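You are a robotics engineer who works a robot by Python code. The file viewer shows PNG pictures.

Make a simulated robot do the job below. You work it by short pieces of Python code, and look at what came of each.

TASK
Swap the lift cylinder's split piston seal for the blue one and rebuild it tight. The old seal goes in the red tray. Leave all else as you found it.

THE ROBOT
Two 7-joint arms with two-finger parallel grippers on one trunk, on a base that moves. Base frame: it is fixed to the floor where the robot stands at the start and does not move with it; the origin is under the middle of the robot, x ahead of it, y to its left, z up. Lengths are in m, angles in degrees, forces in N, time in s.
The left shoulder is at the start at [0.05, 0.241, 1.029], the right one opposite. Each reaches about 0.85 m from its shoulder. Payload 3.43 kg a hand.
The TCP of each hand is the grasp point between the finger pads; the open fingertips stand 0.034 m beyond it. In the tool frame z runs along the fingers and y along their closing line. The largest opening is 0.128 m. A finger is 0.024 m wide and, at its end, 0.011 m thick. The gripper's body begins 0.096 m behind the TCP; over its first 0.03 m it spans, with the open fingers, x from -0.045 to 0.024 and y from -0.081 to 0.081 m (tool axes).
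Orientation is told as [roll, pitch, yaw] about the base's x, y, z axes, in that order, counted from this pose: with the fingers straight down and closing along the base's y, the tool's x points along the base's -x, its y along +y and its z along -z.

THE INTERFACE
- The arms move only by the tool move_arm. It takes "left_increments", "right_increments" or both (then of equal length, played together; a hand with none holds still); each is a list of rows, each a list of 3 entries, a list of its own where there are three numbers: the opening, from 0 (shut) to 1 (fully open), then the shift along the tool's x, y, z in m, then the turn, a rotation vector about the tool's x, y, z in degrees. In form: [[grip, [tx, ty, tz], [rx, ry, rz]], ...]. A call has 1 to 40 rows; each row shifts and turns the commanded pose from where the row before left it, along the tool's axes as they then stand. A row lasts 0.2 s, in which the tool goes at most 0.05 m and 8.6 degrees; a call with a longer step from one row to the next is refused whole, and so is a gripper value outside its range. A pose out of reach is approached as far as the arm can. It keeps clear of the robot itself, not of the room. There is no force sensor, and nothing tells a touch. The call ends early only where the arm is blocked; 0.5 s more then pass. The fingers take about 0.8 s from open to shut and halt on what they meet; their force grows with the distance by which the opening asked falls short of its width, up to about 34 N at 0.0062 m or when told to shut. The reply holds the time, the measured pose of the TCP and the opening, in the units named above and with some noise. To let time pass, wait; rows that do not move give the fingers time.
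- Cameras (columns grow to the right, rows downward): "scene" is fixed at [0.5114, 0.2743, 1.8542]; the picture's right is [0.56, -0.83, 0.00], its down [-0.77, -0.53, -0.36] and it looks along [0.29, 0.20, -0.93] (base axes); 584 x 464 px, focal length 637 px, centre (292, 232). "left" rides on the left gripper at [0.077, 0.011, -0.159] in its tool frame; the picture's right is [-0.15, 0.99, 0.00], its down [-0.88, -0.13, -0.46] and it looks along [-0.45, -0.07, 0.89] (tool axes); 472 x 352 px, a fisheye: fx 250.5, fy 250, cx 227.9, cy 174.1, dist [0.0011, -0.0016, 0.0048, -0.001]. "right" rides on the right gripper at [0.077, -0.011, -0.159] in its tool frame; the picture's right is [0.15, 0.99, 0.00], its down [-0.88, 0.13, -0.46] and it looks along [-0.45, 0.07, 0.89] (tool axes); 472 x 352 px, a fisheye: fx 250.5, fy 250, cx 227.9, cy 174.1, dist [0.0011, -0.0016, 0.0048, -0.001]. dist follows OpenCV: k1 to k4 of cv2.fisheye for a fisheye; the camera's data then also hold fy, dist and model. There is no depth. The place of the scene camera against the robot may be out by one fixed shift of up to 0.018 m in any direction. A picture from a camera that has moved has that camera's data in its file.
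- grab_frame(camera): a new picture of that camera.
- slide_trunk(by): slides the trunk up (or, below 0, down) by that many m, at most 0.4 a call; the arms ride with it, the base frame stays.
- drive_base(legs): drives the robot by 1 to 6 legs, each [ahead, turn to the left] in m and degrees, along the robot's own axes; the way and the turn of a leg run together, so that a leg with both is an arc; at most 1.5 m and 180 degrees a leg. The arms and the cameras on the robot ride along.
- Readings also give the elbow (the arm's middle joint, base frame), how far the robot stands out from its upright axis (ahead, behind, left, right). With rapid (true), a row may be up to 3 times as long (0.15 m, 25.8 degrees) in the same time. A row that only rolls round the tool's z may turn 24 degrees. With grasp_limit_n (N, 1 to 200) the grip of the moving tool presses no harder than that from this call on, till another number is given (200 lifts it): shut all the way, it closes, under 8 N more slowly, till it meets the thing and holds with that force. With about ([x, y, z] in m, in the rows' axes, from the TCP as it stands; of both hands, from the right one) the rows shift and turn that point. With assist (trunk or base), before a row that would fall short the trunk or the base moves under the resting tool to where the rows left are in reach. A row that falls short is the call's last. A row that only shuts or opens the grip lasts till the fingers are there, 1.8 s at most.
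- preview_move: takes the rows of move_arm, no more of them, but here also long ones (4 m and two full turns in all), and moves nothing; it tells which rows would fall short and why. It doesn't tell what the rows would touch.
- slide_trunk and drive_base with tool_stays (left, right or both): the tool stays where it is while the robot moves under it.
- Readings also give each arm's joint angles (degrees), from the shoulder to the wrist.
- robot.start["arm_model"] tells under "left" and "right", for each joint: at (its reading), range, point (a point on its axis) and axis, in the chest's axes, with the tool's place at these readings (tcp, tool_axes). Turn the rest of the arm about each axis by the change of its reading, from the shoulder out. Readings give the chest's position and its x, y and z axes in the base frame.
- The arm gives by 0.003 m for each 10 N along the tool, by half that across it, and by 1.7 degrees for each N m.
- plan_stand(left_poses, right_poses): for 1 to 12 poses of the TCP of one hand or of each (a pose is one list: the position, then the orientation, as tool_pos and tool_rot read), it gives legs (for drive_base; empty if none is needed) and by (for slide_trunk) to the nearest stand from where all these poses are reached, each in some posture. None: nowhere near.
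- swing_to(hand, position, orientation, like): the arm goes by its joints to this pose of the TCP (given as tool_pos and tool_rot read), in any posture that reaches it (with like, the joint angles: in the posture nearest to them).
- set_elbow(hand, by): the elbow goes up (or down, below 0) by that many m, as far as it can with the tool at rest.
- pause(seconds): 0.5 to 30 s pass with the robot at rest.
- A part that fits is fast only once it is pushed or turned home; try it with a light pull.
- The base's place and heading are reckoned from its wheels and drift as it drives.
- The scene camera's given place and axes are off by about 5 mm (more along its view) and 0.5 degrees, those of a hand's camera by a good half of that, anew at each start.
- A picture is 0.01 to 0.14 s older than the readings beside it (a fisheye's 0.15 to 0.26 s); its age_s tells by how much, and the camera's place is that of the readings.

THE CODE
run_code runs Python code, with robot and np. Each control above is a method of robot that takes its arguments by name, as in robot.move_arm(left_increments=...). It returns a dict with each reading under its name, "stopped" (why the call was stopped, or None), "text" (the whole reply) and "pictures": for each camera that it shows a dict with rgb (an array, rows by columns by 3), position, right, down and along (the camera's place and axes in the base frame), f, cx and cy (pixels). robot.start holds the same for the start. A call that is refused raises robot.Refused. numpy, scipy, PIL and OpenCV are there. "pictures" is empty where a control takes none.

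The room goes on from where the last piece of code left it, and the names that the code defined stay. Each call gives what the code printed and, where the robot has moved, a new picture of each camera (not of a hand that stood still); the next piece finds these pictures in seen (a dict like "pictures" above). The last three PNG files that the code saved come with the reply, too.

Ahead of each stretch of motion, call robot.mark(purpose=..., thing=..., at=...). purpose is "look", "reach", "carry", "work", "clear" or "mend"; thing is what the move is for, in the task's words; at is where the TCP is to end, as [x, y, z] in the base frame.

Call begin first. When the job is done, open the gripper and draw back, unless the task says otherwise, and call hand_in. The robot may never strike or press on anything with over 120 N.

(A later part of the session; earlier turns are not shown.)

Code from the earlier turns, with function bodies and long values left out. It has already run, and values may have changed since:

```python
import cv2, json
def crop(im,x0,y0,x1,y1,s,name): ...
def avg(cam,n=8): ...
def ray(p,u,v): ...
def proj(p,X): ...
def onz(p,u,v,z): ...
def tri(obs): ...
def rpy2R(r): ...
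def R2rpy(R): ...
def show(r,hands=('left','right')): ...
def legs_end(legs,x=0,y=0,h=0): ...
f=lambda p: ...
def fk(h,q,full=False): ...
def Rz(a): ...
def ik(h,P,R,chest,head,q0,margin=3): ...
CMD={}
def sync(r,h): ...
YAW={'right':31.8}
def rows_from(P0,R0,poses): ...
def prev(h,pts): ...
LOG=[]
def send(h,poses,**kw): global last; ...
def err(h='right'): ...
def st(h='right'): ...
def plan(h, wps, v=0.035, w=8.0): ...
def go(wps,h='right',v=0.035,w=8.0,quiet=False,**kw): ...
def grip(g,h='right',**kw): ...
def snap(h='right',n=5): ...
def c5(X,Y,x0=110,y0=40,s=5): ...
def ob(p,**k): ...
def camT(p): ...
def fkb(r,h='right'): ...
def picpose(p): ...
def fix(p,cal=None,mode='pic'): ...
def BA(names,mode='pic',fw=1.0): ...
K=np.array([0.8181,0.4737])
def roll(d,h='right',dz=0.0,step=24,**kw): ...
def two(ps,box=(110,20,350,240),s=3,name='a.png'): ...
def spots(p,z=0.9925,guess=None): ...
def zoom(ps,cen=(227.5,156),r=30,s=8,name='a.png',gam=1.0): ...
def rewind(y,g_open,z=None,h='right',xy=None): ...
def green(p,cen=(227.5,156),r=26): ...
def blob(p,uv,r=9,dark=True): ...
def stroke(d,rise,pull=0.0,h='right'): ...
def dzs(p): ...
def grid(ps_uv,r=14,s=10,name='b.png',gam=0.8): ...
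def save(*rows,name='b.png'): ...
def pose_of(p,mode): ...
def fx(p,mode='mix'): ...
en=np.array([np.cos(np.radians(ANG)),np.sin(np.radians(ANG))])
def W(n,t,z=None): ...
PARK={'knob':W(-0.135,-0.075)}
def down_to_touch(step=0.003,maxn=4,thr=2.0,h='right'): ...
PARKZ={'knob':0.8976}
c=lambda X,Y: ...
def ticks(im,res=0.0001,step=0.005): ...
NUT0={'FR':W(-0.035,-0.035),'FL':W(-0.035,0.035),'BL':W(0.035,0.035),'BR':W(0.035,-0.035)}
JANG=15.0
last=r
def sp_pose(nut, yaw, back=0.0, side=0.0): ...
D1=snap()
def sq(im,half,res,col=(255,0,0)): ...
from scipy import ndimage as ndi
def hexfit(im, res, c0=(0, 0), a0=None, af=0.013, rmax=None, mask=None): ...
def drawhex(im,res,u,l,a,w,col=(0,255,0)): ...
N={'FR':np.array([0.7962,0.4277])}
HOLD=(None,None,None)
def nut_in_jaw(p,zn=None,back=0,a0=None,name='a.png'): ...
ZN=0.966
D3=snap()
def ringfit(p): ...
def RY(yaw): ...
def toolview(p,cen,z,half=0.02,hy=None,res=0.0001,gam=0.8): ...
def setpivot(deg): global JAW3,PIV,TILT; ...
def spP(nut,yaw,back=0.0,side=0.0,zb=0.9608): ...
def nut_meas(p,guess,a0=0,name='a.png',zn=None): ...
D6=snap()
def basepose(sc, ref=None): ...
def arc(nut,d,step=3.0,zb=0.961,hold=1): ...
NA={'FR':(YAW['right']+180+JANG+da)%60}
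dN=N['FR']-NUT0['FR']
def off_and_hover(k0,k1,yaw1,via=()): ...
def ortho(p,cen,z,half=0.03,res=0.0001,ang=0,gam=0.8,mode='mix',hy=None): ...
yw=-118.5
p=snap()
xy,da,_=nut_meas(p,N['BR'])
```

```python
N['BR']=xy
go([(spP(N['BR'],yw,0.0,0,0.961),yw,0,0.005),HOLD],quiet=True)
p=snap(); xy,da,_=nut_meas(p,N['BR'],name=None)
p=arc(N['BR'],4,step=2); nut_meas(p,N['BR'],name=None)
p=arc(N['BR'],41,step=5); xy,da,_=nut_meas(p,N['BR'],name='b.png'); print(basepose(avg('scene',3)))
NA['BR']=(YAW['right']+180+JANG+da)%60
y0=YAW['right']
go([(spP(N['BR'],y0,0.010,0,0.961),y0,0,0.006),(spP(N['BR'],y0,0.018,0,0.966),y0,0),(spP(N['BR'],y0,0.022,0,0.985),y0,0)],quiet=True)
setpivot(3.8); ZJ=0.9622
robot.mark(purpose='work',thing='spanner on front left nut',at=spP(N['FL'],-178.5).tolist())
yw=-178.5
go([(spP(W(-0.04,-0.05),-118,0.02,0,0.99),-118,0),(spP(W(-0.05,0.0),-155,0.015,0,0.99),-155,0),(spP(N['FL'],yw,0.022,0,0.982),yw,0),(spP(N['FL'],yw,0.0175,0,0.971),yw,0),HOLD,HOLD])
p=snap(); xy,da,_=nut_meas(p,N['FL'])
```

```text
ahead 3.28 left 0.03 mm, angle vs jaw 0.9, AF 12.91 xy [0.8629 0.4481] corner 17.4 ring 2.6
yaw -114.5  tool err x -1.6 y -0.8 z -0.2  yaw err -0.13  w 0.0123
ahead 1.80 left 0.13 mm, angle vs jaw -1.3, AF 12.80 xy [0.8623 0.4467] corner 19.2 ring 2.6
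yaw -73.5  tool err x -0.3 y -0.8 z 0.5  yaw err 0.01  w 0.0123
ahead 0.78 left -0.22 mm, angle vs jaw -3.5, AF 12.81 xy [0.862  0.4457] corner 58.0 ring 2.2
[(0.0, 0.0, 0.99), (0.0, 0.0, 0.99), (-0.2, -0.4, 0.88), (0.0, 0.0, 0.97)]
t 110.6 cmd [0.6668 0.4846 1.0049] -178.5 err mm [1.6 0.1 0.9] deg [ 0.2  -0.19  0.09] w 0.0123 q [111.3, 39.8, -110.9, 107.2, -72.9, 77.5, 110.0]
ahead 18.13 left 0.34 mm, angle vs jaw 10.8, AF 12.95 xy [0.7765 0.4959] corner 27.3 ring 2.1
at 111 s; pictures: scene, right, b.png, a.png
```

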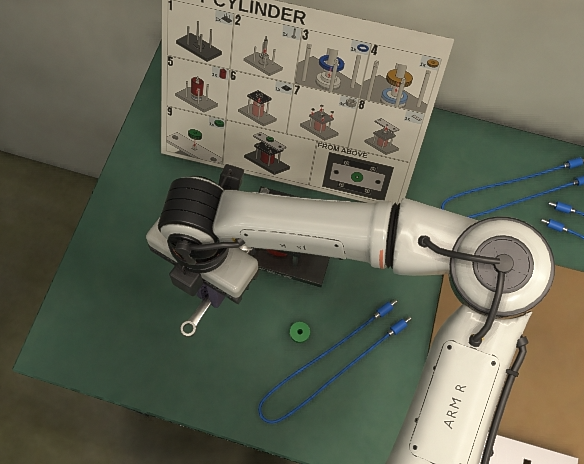

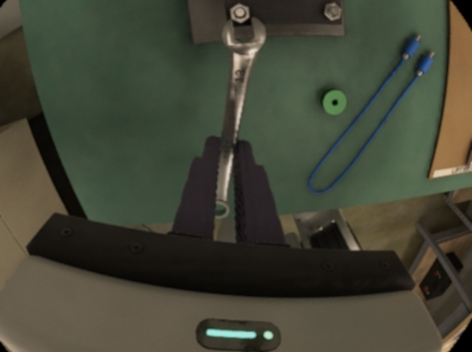

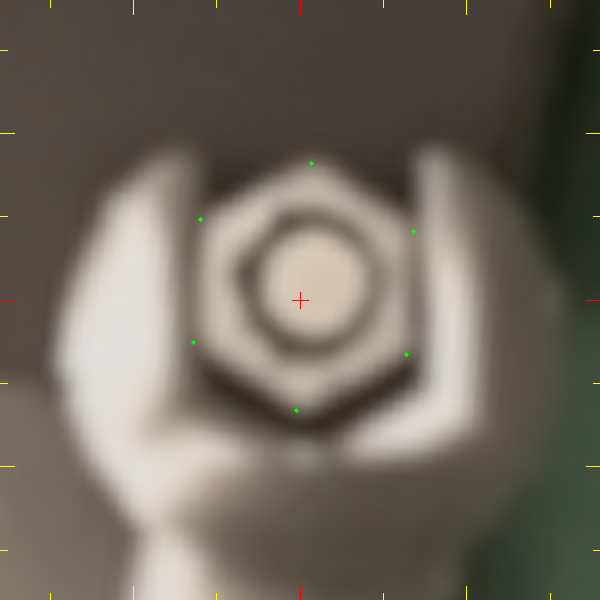

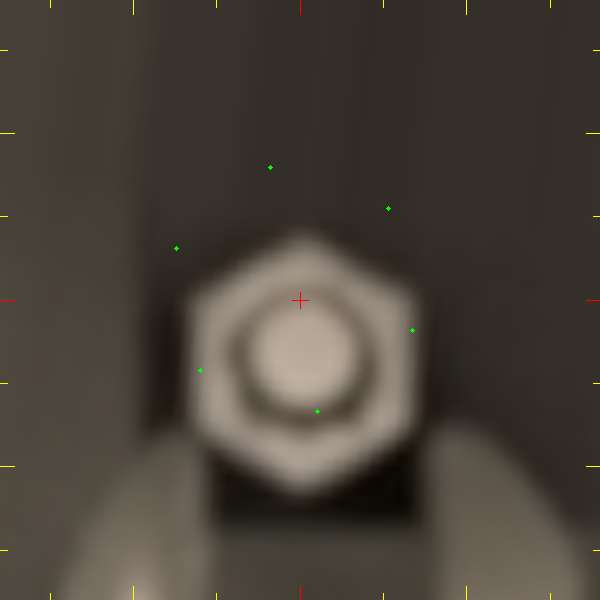

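```python
from scipy.optimize import minimize
def hexfit(im,res,c0=(0,0),a0=None,af=0.013,R=6):
    g=im.astype(np.float32).mean(2); g=ndi.gaussian_filter(g,0.0002/res); m,n=g.shape
    gy,gx=np.gradient(g); s=np.linspace(-0.36,0.36,7)
    def score(u,l,a,w):
        u=np.atleast_1d(u)[:,None];l=np.atleast_1d(l)[:,None]; tot=0
        for k in range(6):
            b=np.radians(a+30+60*k); nu,nl=np.cos(b),np.sin(b)
            pu=u+nu*w/2-nl*s*w/np.sqrt(3); pl=l+nl*w/2+nu*s*w/np.sqrt(3)
            I=m/2-.5-pu/res; J=n/2-.5-pl/res
            d=(ndi.map_coordinates(gy,[I,J],order=1)*nu+ndi.map_coordinates(gx,[I,J],order=1)*nl).mean(1)
            tot=tot+np.sign(d)*np.sqrt(abs(d))
        return -tot
    U,Lf=np.meshgrid(np.arange(-R,R+.1,0.4),np.arange(-R,R+.1,0.4)); U=U.ravel()/1000+c0[0]; Lf=Lf.ravel()/1000+c0[1]; best=(1e9,)
    for a in ([a0-6,a0,a0+6] if a0 is not None else range(0,60,6)):
        sc=score(U,Lf,a,af); i=np.argmin(sc)
        if sc[i]<best[0]: best=(sc[i],U[i]*1000,Lf[i]*1000,a/10,af*1000)
    x0=np.array(best[1:])
    r=minimize(lambda x:score(x[0]/1000,x[1]/1000,x[2]*10,x[3]/1000)[0]+2*(x[3]-af*1000)**2,x0,method='Nelder-Mead',options=dict(xatol=.01,fatol=1e-3,initial_simplex=x0+np.vstack([np.zeros(4),np.eye(4)*0.3])))
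    x=r.x; return x[0]/1000,x[1]/1000,(x[2]*10)%60,x[3]/1000
def nut_world(p,guess,mode,zn=None,a0=None):
    im=ortho(p,guess,ZN if zn is None else zn,half=0.016,res=0.0001,ang=0,mode=mode); u,l,a,w=hexfit(im,0.0001,a0=a0)
    return np.array(guess[:2])+[u,l],a,w
i0=[i for i,q_ in enumerate(LOG) if q_ is D1][0]
for q_ in LOG[i0:]:
    jc=q_['cmd'][0]+q_['cmd'][1]@JAW3; k=min(N,key=lambda k:np.linalg.norm(N[k]-jc[:2]))
    print(k,*[np.round((nut_world(q_,N[k],m)[0]-NUT0[k])*1000,1) for m in ('cmd','read','pic')])
xy,da,_=nut_meas(p,N['FL'])
```

```text
FR [ 1.6 -2.6] [ 1.  -4.6] [-0.4 -4.3]
FR [ 0.  -4.3] [ 0.3 -5.6] [-0.5 -3.8]
FR [-0.9 -4.4] [-2.4 -5.7] [-2.3 -4.3]
FR [ 0.7 -4.1] [ 0.2 -4.6] [-1.5 -4.6]
FR [ 1.4 -2. ] [-0.3 -1.7] [-0.7 -2.4]
FR [ 1.6 -2.5] [ 0.3 -4.6] [-1.5 -4.4]
FR [ 1.8 -2.5] [ 0.8 -3.8] [ 0.1 -3.3]
FR [ 1.8 -2.4] [-0.1 -4.6] [-0.6 -3.2]
FR [ 1.7 -2.2] [-0.  -4.2] [-0.9 -4.3]
BR [ 0.9 -4. ] [ 1.3 -4.6] [ 0.2 -5.5]
BR [ 0.6 -5.2] [ 0.3 -4.8] [-1.2 -5.4]
BR [ 1.3 -2. ] [ 0.5 -3.3] [-0.4 -2.9]
BR [ 0.8 -3.4] [-0.4 -5.4] [-0.8 -4.3]
BR [ 0.4 -4.4] [-0.2 -4.9] [-0.8 -5.8]
FL [-2.3 -3.3] [-0.4 -2.9] [-1.1 -2.4]
ahead 13.55 left -0.21 mm, angle vs jaw -0.2, AF 13.09 xy [0.7723 0.494 ] corner 16.3 ring 2.1
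at 111 s; pictures: a.png
```

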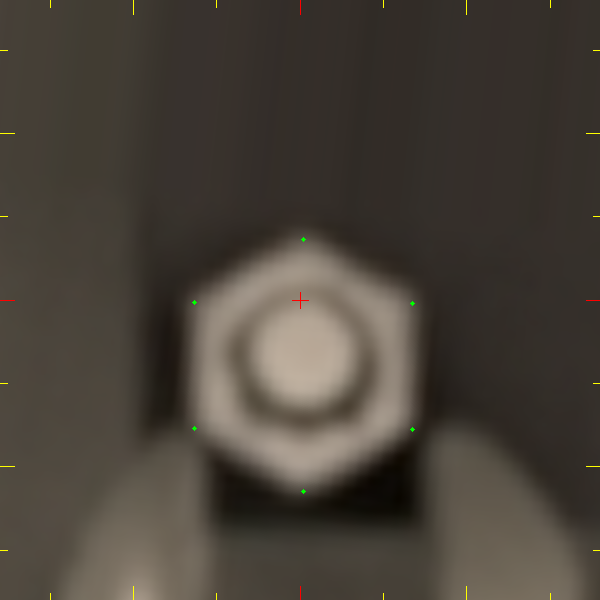

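```python
def slide_on(k,yw,frm=0.0155):
    go([(spP(N[k],yw,frm,0,ZJ+0.004),yw,0),(spP(N[k],yw,frm,0,ZJ),yw,0),(spP(N[k],yw,0.009,0,ZJ),yw,0,0.0035),(spP(N[k],yw,-0.0005,0,ZJ),yw,0,0.005),HOLD],quiet=True)
    p=snap(); xy,da,im=nut_meas(p,N[k]); jc=p['cmd'][0]+p['cmd'][1]@JAW3
    a=np.radians(yw+180+JANG); return (xy-jc[:2])@np.array([np.cos(a),np.sin(a)]),xy,da
N['FL']=xy
ah,xy,da=slide_on('FL',yw)
assert ah<0.0035
N['FL']=xy
p=arc(N['FL'],4,step=2,zb=ZJ,hold=0)
p=arc(N['FL'],41,step=5,zb=ZJ); xy,da,_=nut_meas(p,N['FL'],name='b.png'); print(basepose(avg('scene',3)))
NA['FL']=(YAW['right']+180+JANG+da)%60
```

```text
ahead 4.42 left -0.83 mm, angle vs jaw -0.4, AF 13.01 xy [0.7772 0.4946] corner 16.1 ring 2.1
Traceback (most recent call last):
  File "code58", line 8, in <module>
    assert ah<0.0035
           ^^^^^^^^^
AssertionError
at 112 s; pictures: scene, right, a.png
```

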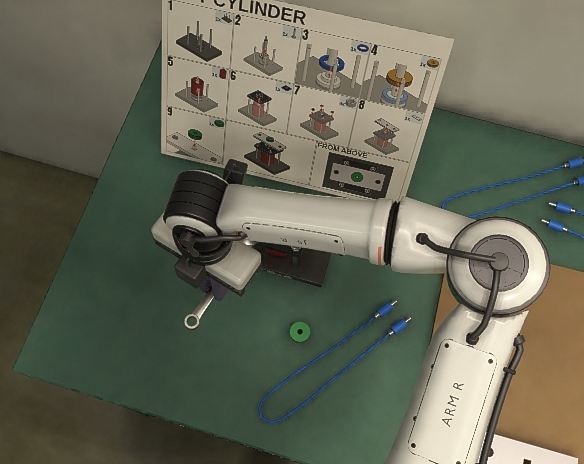

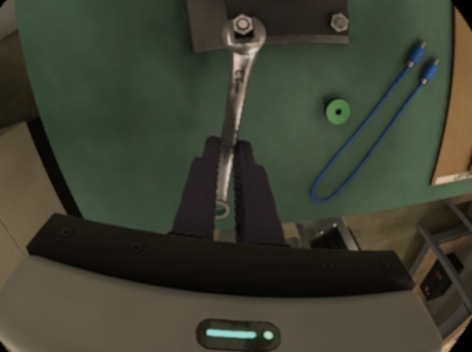

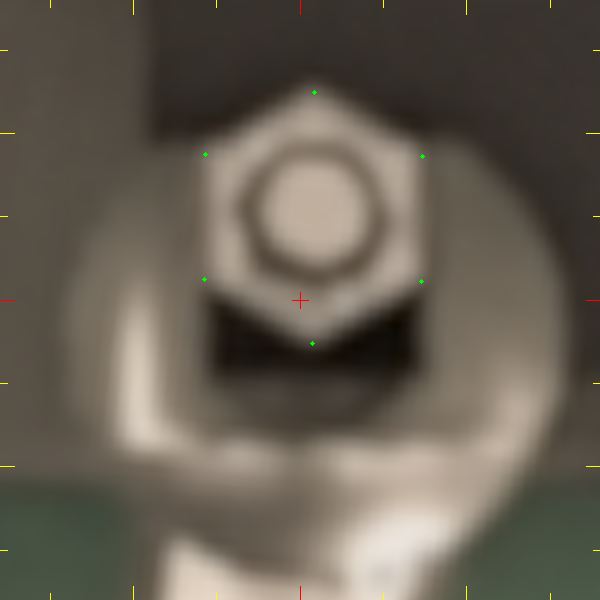

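```python
st(); print(last['chest position'],last['robot x, y, heading'])
last=robot.pause(seconds=0.5); st(); print(last['chest position'],last['robot x, y, heading'])
p=snap(); xy,da,_=nut_meas(p,N['FL'])
```

```text
t 112.1 cmd [0.6803 0.4884 0.9961] -178.5 err mm [ 1.1  0.3 -0.1] deg [ 0.2  -0.19 -0.01] w 0.0123 q [109.8, 39.9, -111.4, 104.9, -73.8, 77.0, 108.0]
[0.2678, 0.2642, 1.2115] [0.2649, 0.2648, 49.0]
t 112.6 cmd [0.6803 0.4884 0.9961] -178.5 err mm [ 1.2 -0.1 -0.4] deg [ 0.11 -0.2   0.09] w 0.0123 q [109.8, 39.9, -111.4, 104.9, -73.8, 77.0, 107.7]
[0.2677, 0.2642, 1.2115] [0.2649, 0.2648, 49.0]
ahead 1.16 left -0.91 mm, angle vs jaw 1.8, AF 12.99 xy [0.7741 0.4936] corner 18.3 ring 2.0
at 113 s; pictures: scene, a.png
```

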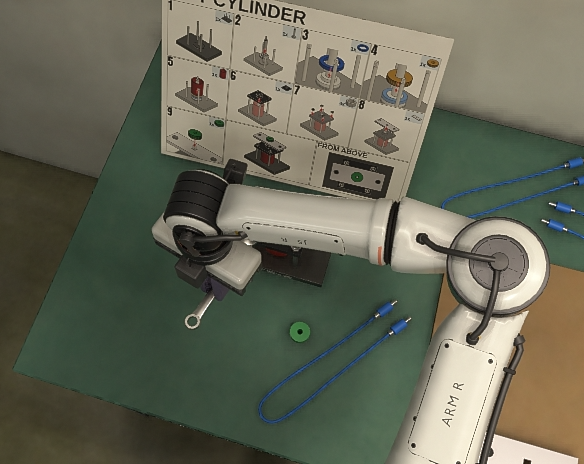

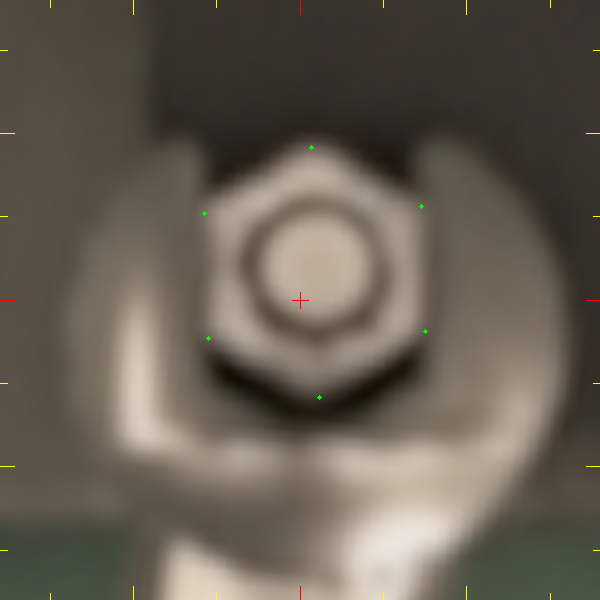

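```python
H3=[HOLD]*3
N['FL']=xy
p=arc(N['FL'],45,step=4,zb=ZJ,hold=3); xy,da,_=nut_meas(p,N['FL'],name='b.png'); print(basepose(avg('scene',3)))
NA['FL']=(YAW['right']+180+JANG+da)%60
y0=YAW['right']; yw=-238.5
N['BL']=NUT0['BL']+np.array([-0.0003,-0.0037])
robot.mark(purpose='work',thing='spanner on rear left nut',at=spP(N['BL'],yw).tolist())
wps=[(spP(N['FL'],y0,0.010,0,ZJ),y0,0,0.006),(spP(N['FL'],y0,0.018,0,0.967),y0,0),(spP(N['FL'],y0,0.022,0,0.985),y0,0),(spP(W(-0.03,0.055),-185,0.01,0,0.99),-185,0),(spP(N['BL'],yw,0.022,0,0.982),yw,0),(spP(N['BL'],yw,0.016,0,0.971),yw,0)]
poses,_=plan('right',wps); print(robot.preview_move(right_increments=rows_from(CMD['right'][0],CMD['right'][1],poses))['text'])
go(wps+H3)
p=snap(); xy,da,_=nut_meas(p,N['BL'])
```

```text
yaw -133.5  tool err x -0.3 y -0.3 z 0.6  yaw err 0.01  w 0.0123
ahead 0.38 left -0.77 mm, angle vs jaw -2.5, AF 12.91 xy [0.775  0.4936] corner 59.0 ring 2.2
[(-4.8, -5.2, 0.46), (-0.2, 0.0, 0.84), (-5.2, 6.2, 0.36), (-4.6, 0.6, 0.31)]
every row is in reach
t 120.2 cmd [0.7786 0.6017 1.0049] -238.5 err mm [-1.   0.4 -0.2] deg [ 0.27 -0.06  0.29] w 0.0123 q [105.7, 22.9, -114.4, 64.7, -66.7, 77.0, 144.1]
ahead 16.67 left 0.15 mm, angle vs jaw -0.1, AF 13.07 xy [0.842  0.5131] corner 16.4 ring 2.4
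at 120 s; pictures: scene, right, b.png, a.png
```

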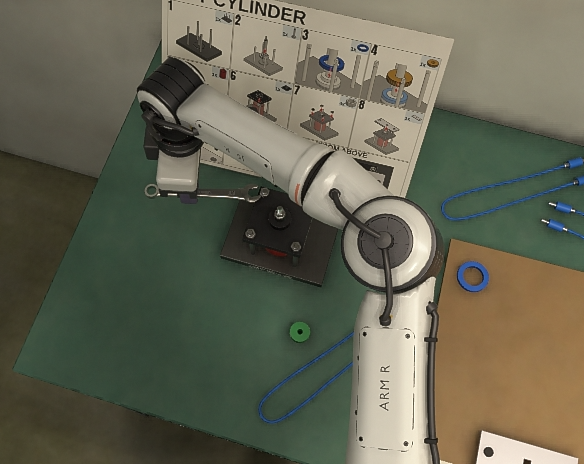

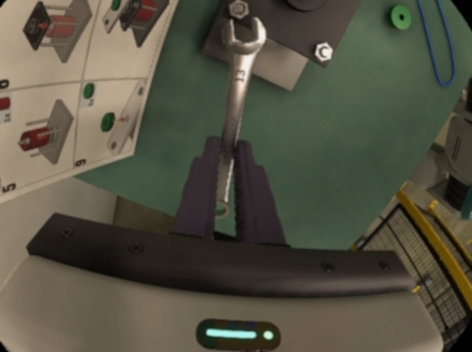

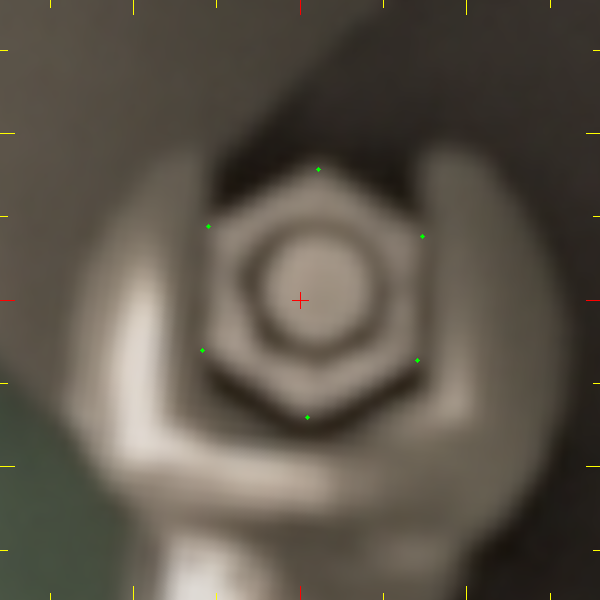

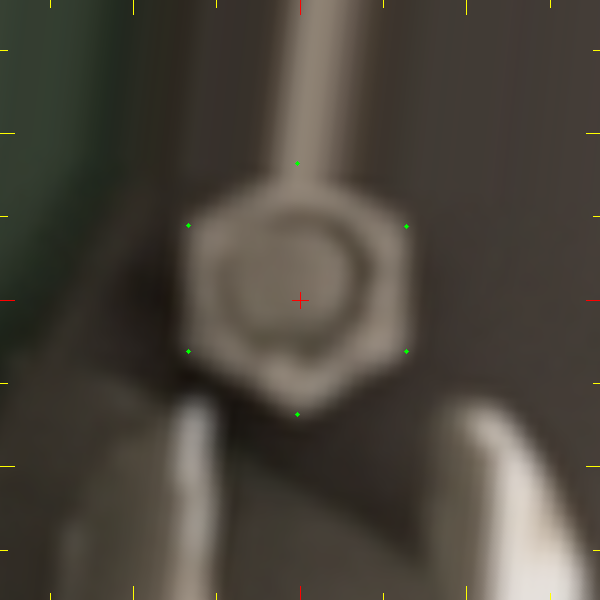

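```python
JAW=np.array([0.0946,-0.0028]); setpivot(3.8)
def slide_on(k,yw,frm=0.0155):
    go([(spP(N[k],yw,frm,0,ZJ+0.003),yw,0),(spP(N[k],yw,frm,0,ZJ),yw,0),(spP(N[k],yw,0.009,0,ZJ),yw,0,0.0035),(spP(N[k],yw,-0.0003,0,ZJ),yw,0,0.005)]+H3,quiet=True)
    p=snap(); xy,da,im=nut_meas(p,N[k]); jc=p['cmd'][0]+p['cmd'][1]@JAW3
    a=np.radians(yw+180+JANG); return (xy-jc[:2])@np.array([np.cos(a),np.sin(a)]),xy,da
N['BL']=xy
ah,xy,da=slide_on('BL',yw)
assert ah<0.003
N['BL']=xy
p=arc(N['BL'],42,step=4,zb=ZJ,hold=3); xy,da,_=nut_meas(p,N['BL'],name='b.png'); print(basepose(avg('scene',3)))
NA['BL']=(YAW['right']+180+JANG+da)%60; print(NA,N)
```

```text
ahead 0.61 left -0.90 mm, angle vs jaw -2.4, AF 12.76 xy [0.842  0.5119] corner 14.1 ring 2.4
yaw -196.5  tool err x -0.7 y -1.4 z 1.1  yaw err 0.39  w 0.0123
ahead -0.31 left -0.06 mm, angle vs jaw 2.7, AF 12.97 xy [0.8417 0.5118] corner 1.2 ring 2.2
[(0.0, 0.0, 0.98), (0.0, 0.0, 0.92), (0.0, 0.2, 0.89), (0.0, 0.0, 0.96)]
{'FR': np.float64(0.2820391440871646), 'BR': np.float64(58.04903528576506), 'FL': np.float64(58.96651189993818), 'BL': np.float64(1.2444621385484211)} {'FR': array([0.7959, 0.4282]), 'BR': array([0.8622, 0.4449]), 'FL': array([0.7741, 0.4936]), 'BL': array([0.842 , 0.5119])}
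at 125 s; pictures: scene, right, a.png, b.png
```

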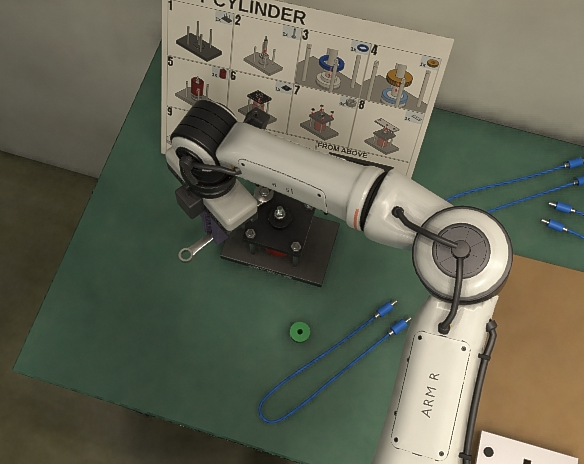

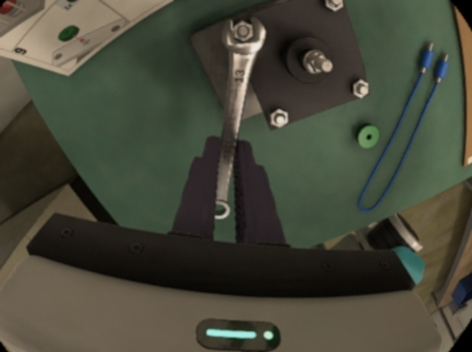

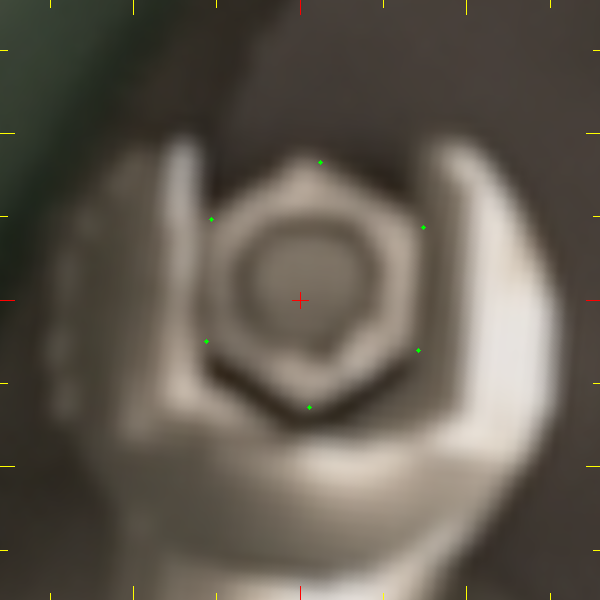

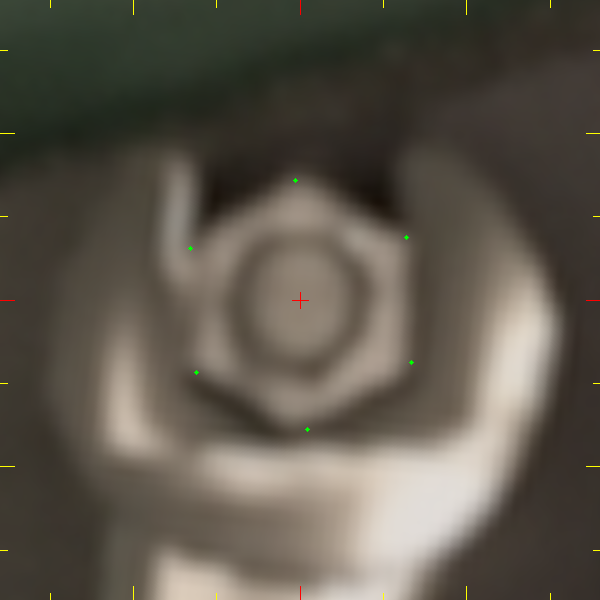

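```python
Kold=K.copy(); K=np.mean([N[k] for k in N],0); print(K)
y0=YAW['right']; PARK['spanner']=W(-0.15,0.21); ys=-163.5
robot.mark(purpose='carry',thing='spanner',at=[*PARK['spanner'],0.897])
go([(spP(N['BL'],y0,0.010,0,ZJ),y0,0,0.006),(spP(N['BL'],y0,0.018,0,0.967),y0,0),(spP(N['BL'],y0,0.024,0,0.985)+[-0.003,0.012,0],y0,0),(W(-0.12,0.17,1.01),-180,0),(W(-0.15,0.21,0.94),ys,0),(W(-0.15,0.21,0.905),ys,0,0.018),(W(-0.15,0.21,0.8985),ys,0,0.004),HOLD])
p=snap(); print(dzs(p))
zt=down_to_touch(0.002,3,thr=1.5); print(zt)
```

```text
[0.8186 0.4697]
t 128.2 cmd [0.6151 0.6284 0.8985] -163.5 err mm [-0.5 -2.6  0.1] deg [ 0.28 -0.23  0.29] w 0.0123 q [94.7, 9.6, -112.0, 73.6, -75.3, 70.9, 92.6]
(np.float64(0.09999999999998899), np.float64(1.0723303217341495))
0.8965 [0.8 1.6]
0.8945 [1.  1.8]
0.8925 [1.6 3.7]
0.8942613839789627
at 130 s; pictures: scene, right
```

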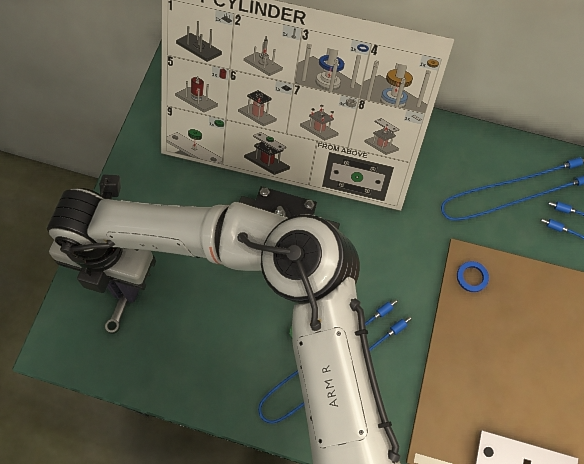

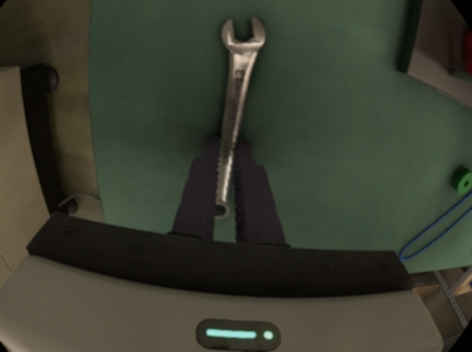

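```python
PARKZ['spanner']=0.8945
go([(W(-0.15,0.21,0.895),ys,0)],quiet=True)
robot.mark(purpose='clear',thing='spanner',at=W(-0.15,0.21,0.93).tolist())
grip(0.22)
setpivot(0.0)
yF=-240+((NA['FL']+30)%60-30)
robot.mark(purpose='reach',thing='front left nut',at=[*N['FL'],0.996])
go([(W(-0.15,0.21,0.93),ys,0.22),(W(-0.125,0.165,1.0),-190,0.22),(W(-0.07,0.08,1.03),-222,0.22),([*N['FL'],1.022],yF,0.22),([*N['FL'],1.004],yF,0.22,0.01)]+H3)
E1=snap(); print(dzs(E1))
def nutview(p,xy,z,name='a.png',mode='cmd',half=0.016):
    yaw=np.degrees(np.arctan2(p['cmd'][1][1,0],p['cmd'][1][0,0]))
    im=ticks(ortho(p,xy,z,half=half,res=0.00006,ang=yaw,mode=mode),0.00006)
    if name: save(im,name=name)
    return im
nutview(E1,N['FL'],ZN,half=0.022); print(nut_world(E1,N['FL'],'cmd'))
```

```text
t 130.9 cmd [0.6151 0.6284 0.895 ] -163.5 err mm [-1.  -0.4  0.4] deg [-0.16 -0.15  0.21] w 0.0283 q [94.1, 9.1, -112.1, 72.5, -75.3, 70.9, 92.2]
t 134.4 cmd [0.7741 0.4936 1.004 ] -241.0 err mm [-0.  -1.   0.1] deg [ 0.18 -0.13  0.23] w 0.0284 q [114.7, 40.1, -120.4, 92.3, -71.6, 75.9, 155.0]
(np.float64(0.09999999999998899), np.float64(-0.04537320751385465))
(array([0.7753, 0.4954]), np.float64(57.40400255376864), np.float64(0.01310049383709124))
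at 134 s; pictures: scene, right, a.png
```

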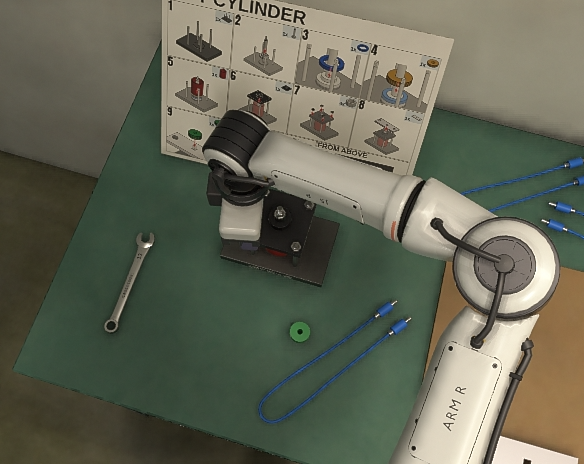

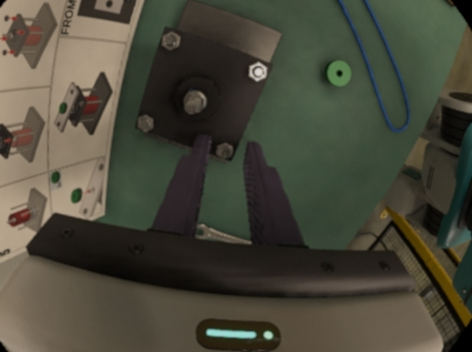

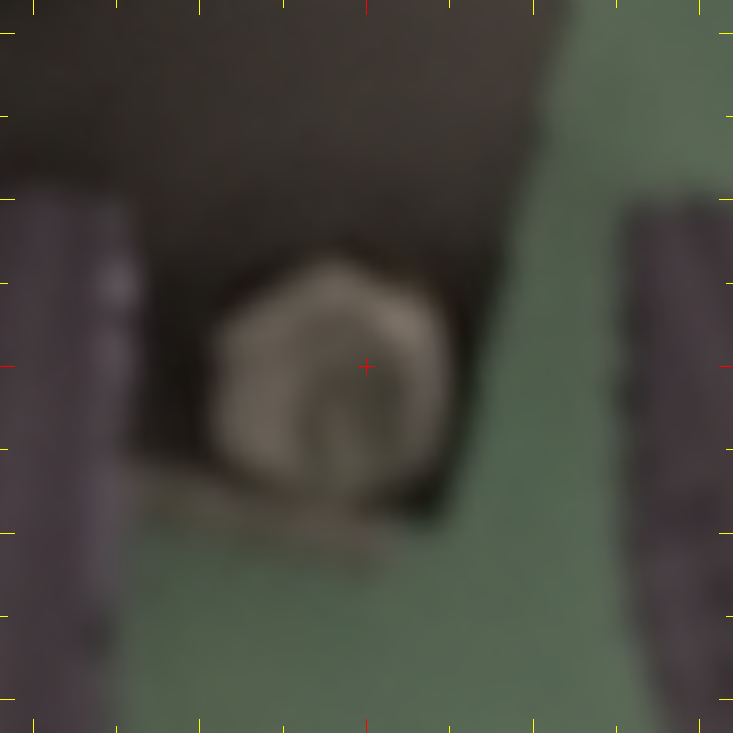

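```python
N['FL']=np.array([0.7753,0.4943])
go([([*N['FL'],0.9965],yF,0.19,0.004),HOLD]); print(dzs(snap(n=1)))
zt=down_to_touch(0.002,3,thr=1.4); print(zt)
```

```text
t 135.3 cmd [0.7753 0.4943 0.9965] -241.0 err mm [ 0.6 -1.5  0.7] deg [ 0.18 -0.13  0.23] w 0.0242 q [113.9, 39.9, -120.5, 91.8, -72.0, 75.3, 154.7]
(np.float64(0.6999999999999229), np.float64(1.8920909306016087))
0.9945 [1.1 1.2]
0.9925 [1.1 1.8]
0.9930720924868498
at 136 s; pictures: scene, right
```

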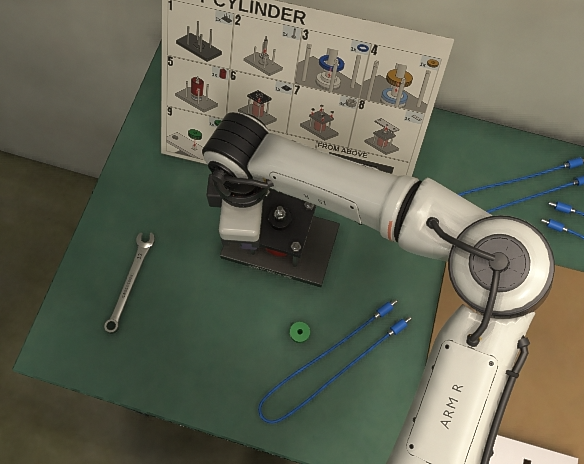

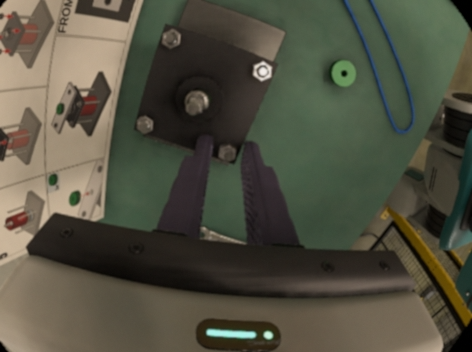

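```python
zt=down_to_touch(0.002,2,thr=2.3); print(zt)
```

```text
0.9905 [3.  3.8]
0.9929950816065268
at 137 s; pictures: scene
```

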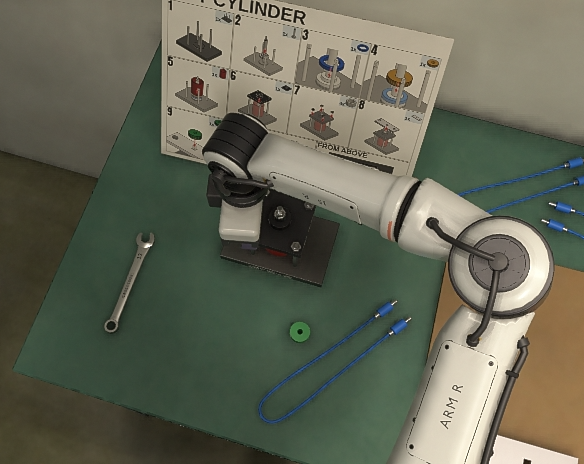

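```python
ZH=0.959; ZG=0.994
robot.mark(purpose='work',thing='front left nut',at=[*N['FL'],ZG])
go([([*N['FL'],ZG],yF,0.19)],quiet=True); grip(0)
roll(30,step=15)
E2=snap()
stroke(270,0.001); st(); E3=snap()
save(np.hstack([ticks(toolview(p,(0,0),0.028,half=0.018,res=0.00007),0.00007) for p in (E2,E3)]),name='a.png')
```

```text
t 137.8 cmd [0.7753 0.4943 0.994 ] -241.0 err mm [-0.7  0.2 -0.5] deg [ 0.11 -0.4   0.23] w 0.0121 q [113.5, 39.6, -120.6, 91.7, -72.3, 75.0, 155.0]
t 138.6 cmd [0.7753 0.4943 0.994 ] -211.0 err mm [-0.9 -0.1 -0.4] deg [ 0.15 -0.33  0.13] w 0.012 q [112.4, 40.3, -118.7, 91.9, -73.3, 76.0, 125.6]
t 141.3 cmd [0.7753 0.4943 0.995 ] 59.0 err mm [-0.6 -0.6  0.1] deg [-0.02 -0.22  0.33] w 0.012 q [101.4, 43.2, -102.6, 91.4, -82.1, 85.1, -143.0]
at 141 s; pictures: scene, right, a.png
```

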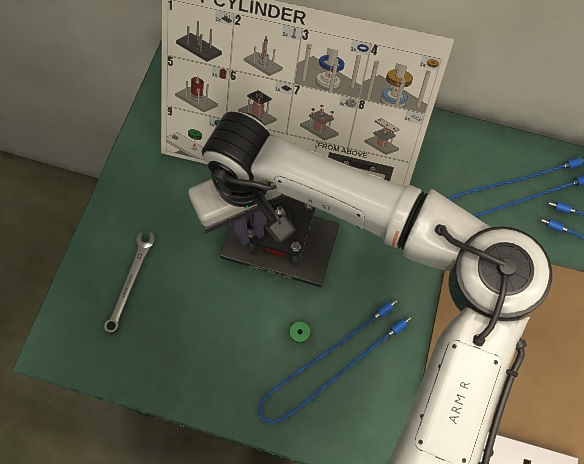

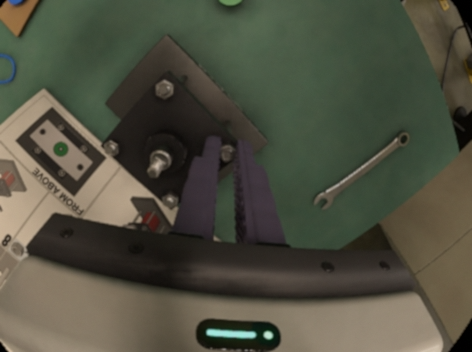

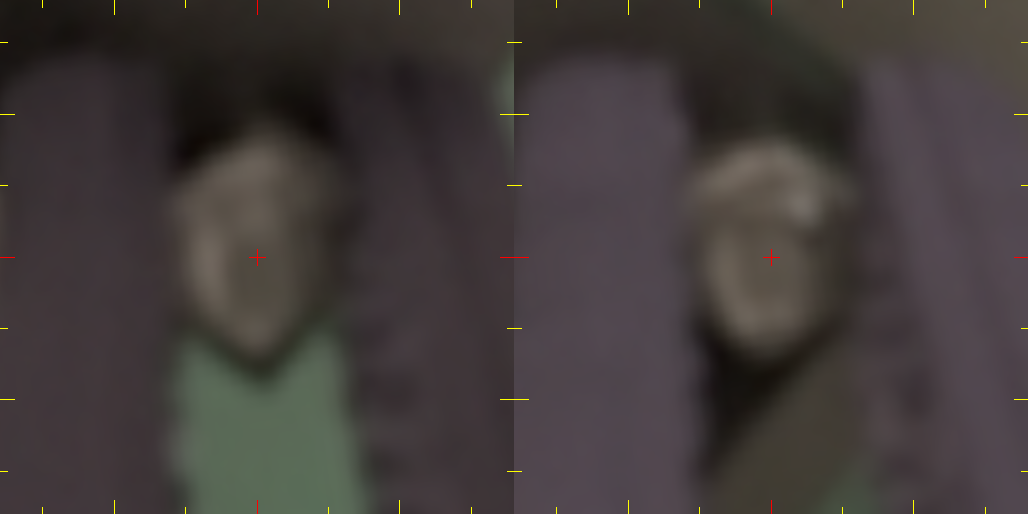

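```python
RISE=0.00125*300/360
def unscrew(k,ylo,z,n0,nmax,pull_from=0):
    for i in range(n0,nmax):
        rewind(ylo,0.19,z=z); e0=err()[0][2]
        pl=0.003 if i>=pull_from else 0.0
        stroke(300,RISE,pl); z+=RISE
        p=snap(n=2); d=dzs(p); print('stroke',i+1,'dz',np.round(d,1),'w',p['w'])
        if not 0.0105<p['w']<0.0132: raise RuntimeError('width')
        if pl and np.mean(d)>-1.0: return z,i+1,True
    return z,nmax,False
zz,ns,free=unscrew('FL',yF,ZG+RISE,1,5); print(zz,ns,free)
p=snap(); save(np.hstack([ticks(toolview(q_,(0,0),0.028,half=0.018,res=0.00007),0.00007) for q_ in (E3,p)]),name='a.png')
```

```text
t 145.3 cmd [0.7753 0.4943 0.995 ] -241.0 err mm [ 0.1 -0.5 -1.4] deg [ 0.18 -0.13  0.13] w 0.012 q [114.2, 39.3, -121.6, 91.6, -71.4, 74.4, 154.8]
stroke 2 dz [-4.1 -4.3] w 0.012
t 152.5 cmd [0.7753 0.4943 0.9961] -241.0 err mm [-0.4 -0.8  0.5] deg [ 0.33 -0.39  0.03] w 0.012 q [114.6, 39.4, -121.6, 91.8, -71.4, 74.6, 155.0]
stroke 3 dz [-2.6 -2.3] w 0.012
t 159.7 cmd [0.7753 0.4943 0.9971] -241.0 err mm [-1.7  0.5  0.9] deg [ 0.28 -0.3   0.03] w 0.012 q [114.0, 39.6, -120.8, 91.8, -71.9, 75.1, 155.2]
stroke 4 dz [-2.4 -1.4] w 0.012
t 166.9 cmd [0.7753 0.4943 0.9982] -241.0 err mm [0.  0.7 2.7] deg [ 0.15 -0.26 -0.07] w 0.012 q [114.9, 39.3, -121.4, 91.5, -70.9, 75.2, 154.7]
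stroke 5 dz [2.  3.6] w 0.012
0.9992083333333336 5 True
at 170 s; pictures: scene, right, a.png
```

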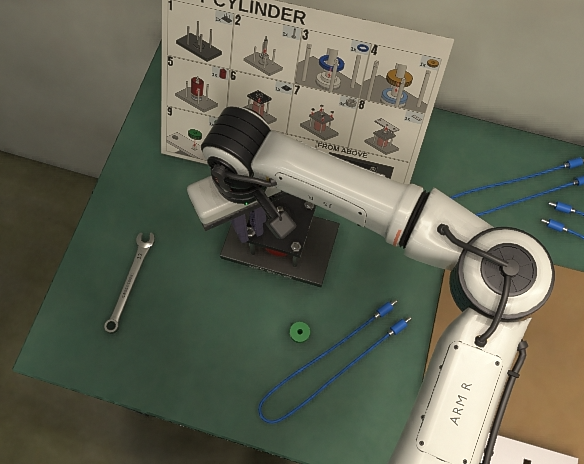

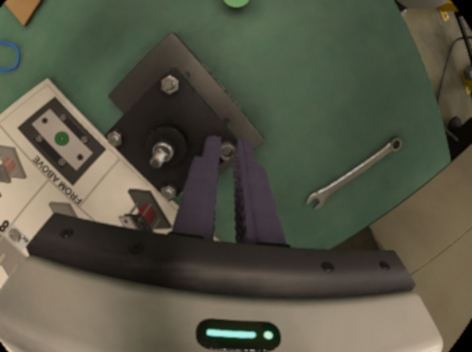

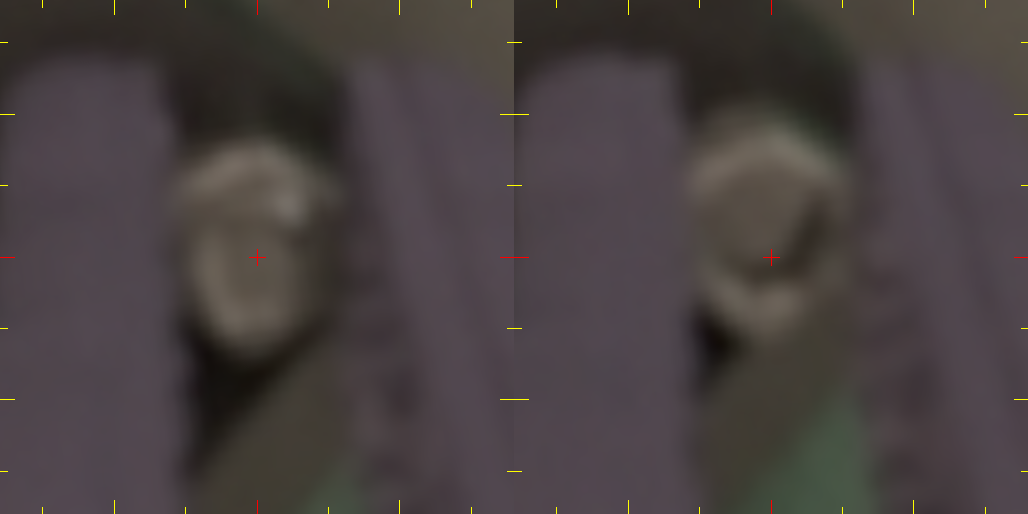

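```python
PARK.update(FL=W(-0.135,0.11),BL=W(-0.135,0.065),BR=W(-0.135,0.02),FR=W(-0.135,-0.025))
robot.mark(purpose='carry',thing='front left nut',at=[*PARK['FL'],0.898])
go([([*N['FL'],1.010],None,0,0.004),([*N['FL'],1.028],None,0,0.01)]+H3)
E4=snap(); print(dzs(E4))
save(np.hstack([ticks(toolview(q_,(0.005,0),0.030,half=0.018,hy=0.025,res=0.00007),0.00007) for q_ in (p,E4)]),name='a.png')
```

```text
t 171.6 cmd [0.7753 0.4943 1.028 ] 59.0 err mm [-0.9 -0.5  3.2] deg [ 0.31 -0.07  0.03] w 0.012 q [104.4, 43.3, -100.3, 91.2, -79.7, 89.2, -142.8]
(np.float64(3.1999999999998696), np.float64(4.050282099458569))
at 172 s; pictures: scene, right, a.png
```

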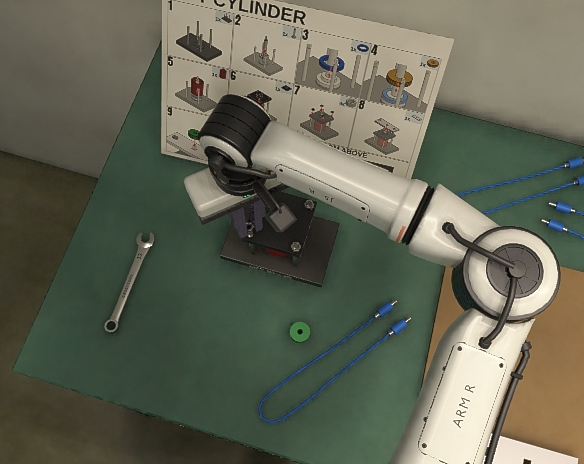

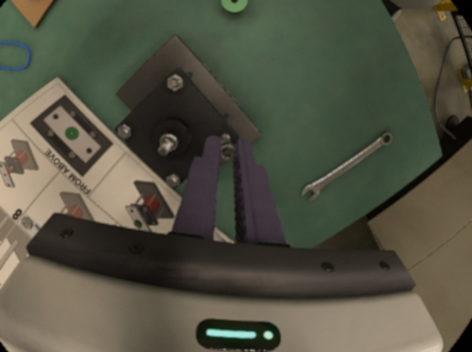

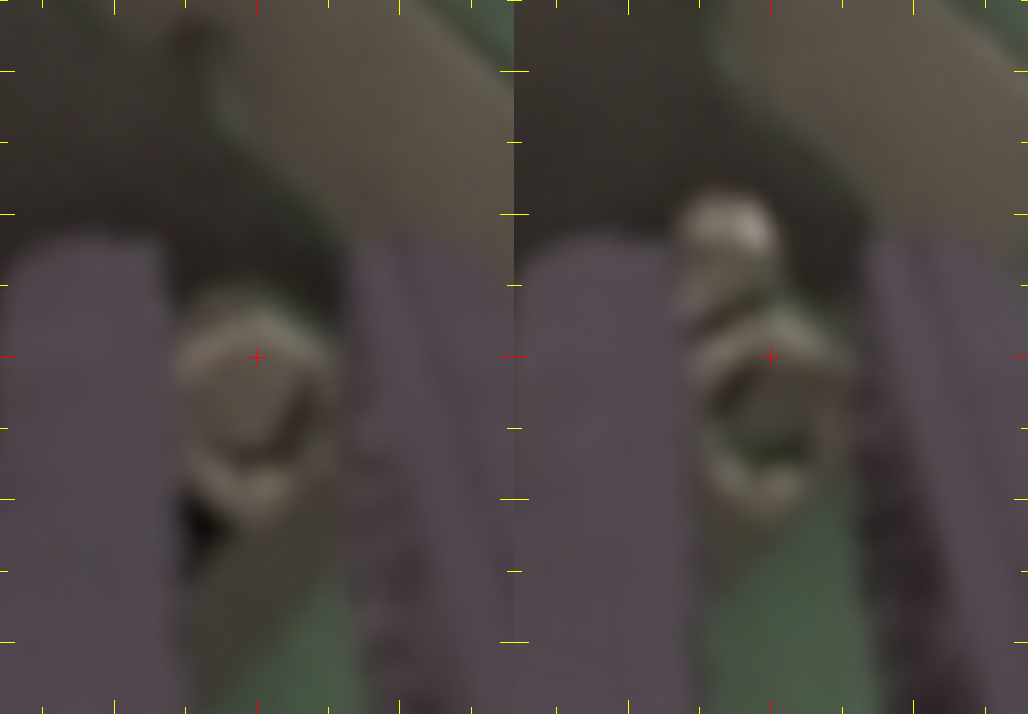

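```python
YP=-73.5
def park_nut(k,z=0.899):
    P=PARK[k]; n0=CMD['right'][0][:2]; mid=P+0.035*en
    go([([*(n0*0.35+mid*0.65),1.025],10,0),([*P,0.98],-35,0),([*P,0.915],YP,0),([*P,z],YP,0,0.008),HOLD],w=14,v=0.04)
    p=snap(n=2); print(dzs(p)); return p
p=park_nut('FL',0.901)
zt=down_to_touch(0.002,4,thr=np.mean(dzs(p))+1.2); print(zt)
```

```text
t 174.7 cmd [0.6579 0.5368 0.901 ] -73.5 err mm [0.2 0.8 3. ] deg [ 0.54 -0.05  0.3 ] w 0.012 q [99.0, 27.7, -114.5, 97.4, -84.6, 68.6, 9.5]
(np.float64(3.0000000000000027), np.float64(3.3389049255402314))
0.899 [2.7 2.1]
0.897 [0.9 1.8]
0.895 [2.3 2. ]
0.893 [3.2 3.9]
None
at 177 s; pictures: scene, right
```

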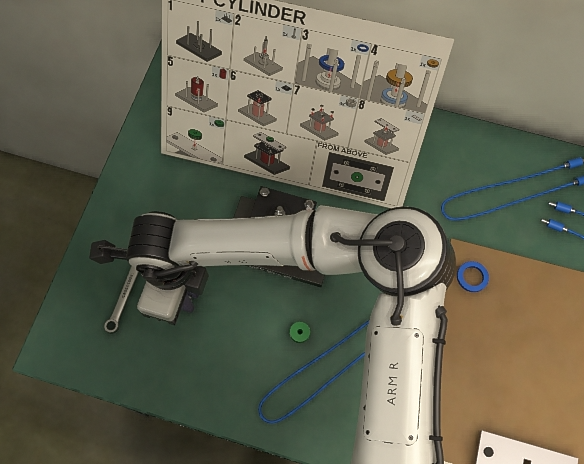

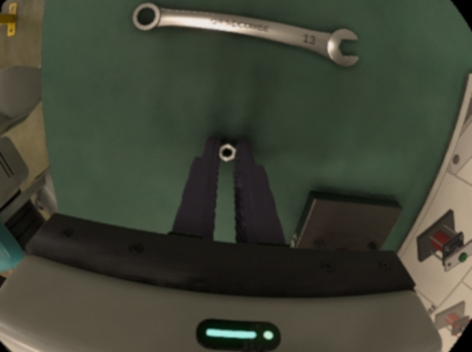

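```python
def release_and_go(k_next,z_rel=0.8955):
    P=CMD['right'][0][:2].copy()
    robot.mark(purpose='clear',thing='nut',at=[*P,0.92])
    go([([*P,z_rel],None,0)],quiet=True); send('right',[(CMD['right'][0],CMD['right'][1],0.19)])
    y=-240+((NA[k_next]+30)%60-30); n1=N[k_next]
    robot.mark(purpose='reach',thing=NM[k_next],at=[*n1,ZG])
    go([([*P,0.92],None,0.19),([*P,0.985],-115,0.2),([*(P*0.55+n1*0.45),1.05],-165,0.22),([*n1,1.045],-215,0.22),([*n1,1.015],y,0.22),([*n1,1.004],y,0.22,0.006)]+H3,w=14,v=0.04)
    return y
NM=dict(FL='front left nut',FR='front right nut',BL='rear left nut',BR='rear right nut')
NA['BL']=57.5
yN=release_and_go('BL')
p=snap(); print(dzs(p)); nutview(p,N['BL'],ZN,half=0.022); print(nut_world(p,N['BL'],'cmd'))
```

```text
t 181.8 cmd [0.842  0.5119 1.004 ] -242.5 err mm [-0.7 -0.7  1.7] deg [ 0.05 -0.09  0.1 ] w 0.0293 q [112.7, 35.0, -124.1, 73.9, -66.1, 76.5, 142.3]
(np.float64(1.7000000000000348), np.float64(2.630620390436711))
(array([0.8438, 0.5135]), np.float64(4.589108360562463), np.float64(0.0131245203040812))
at 182 s; pictures: scene, right, a.png
```

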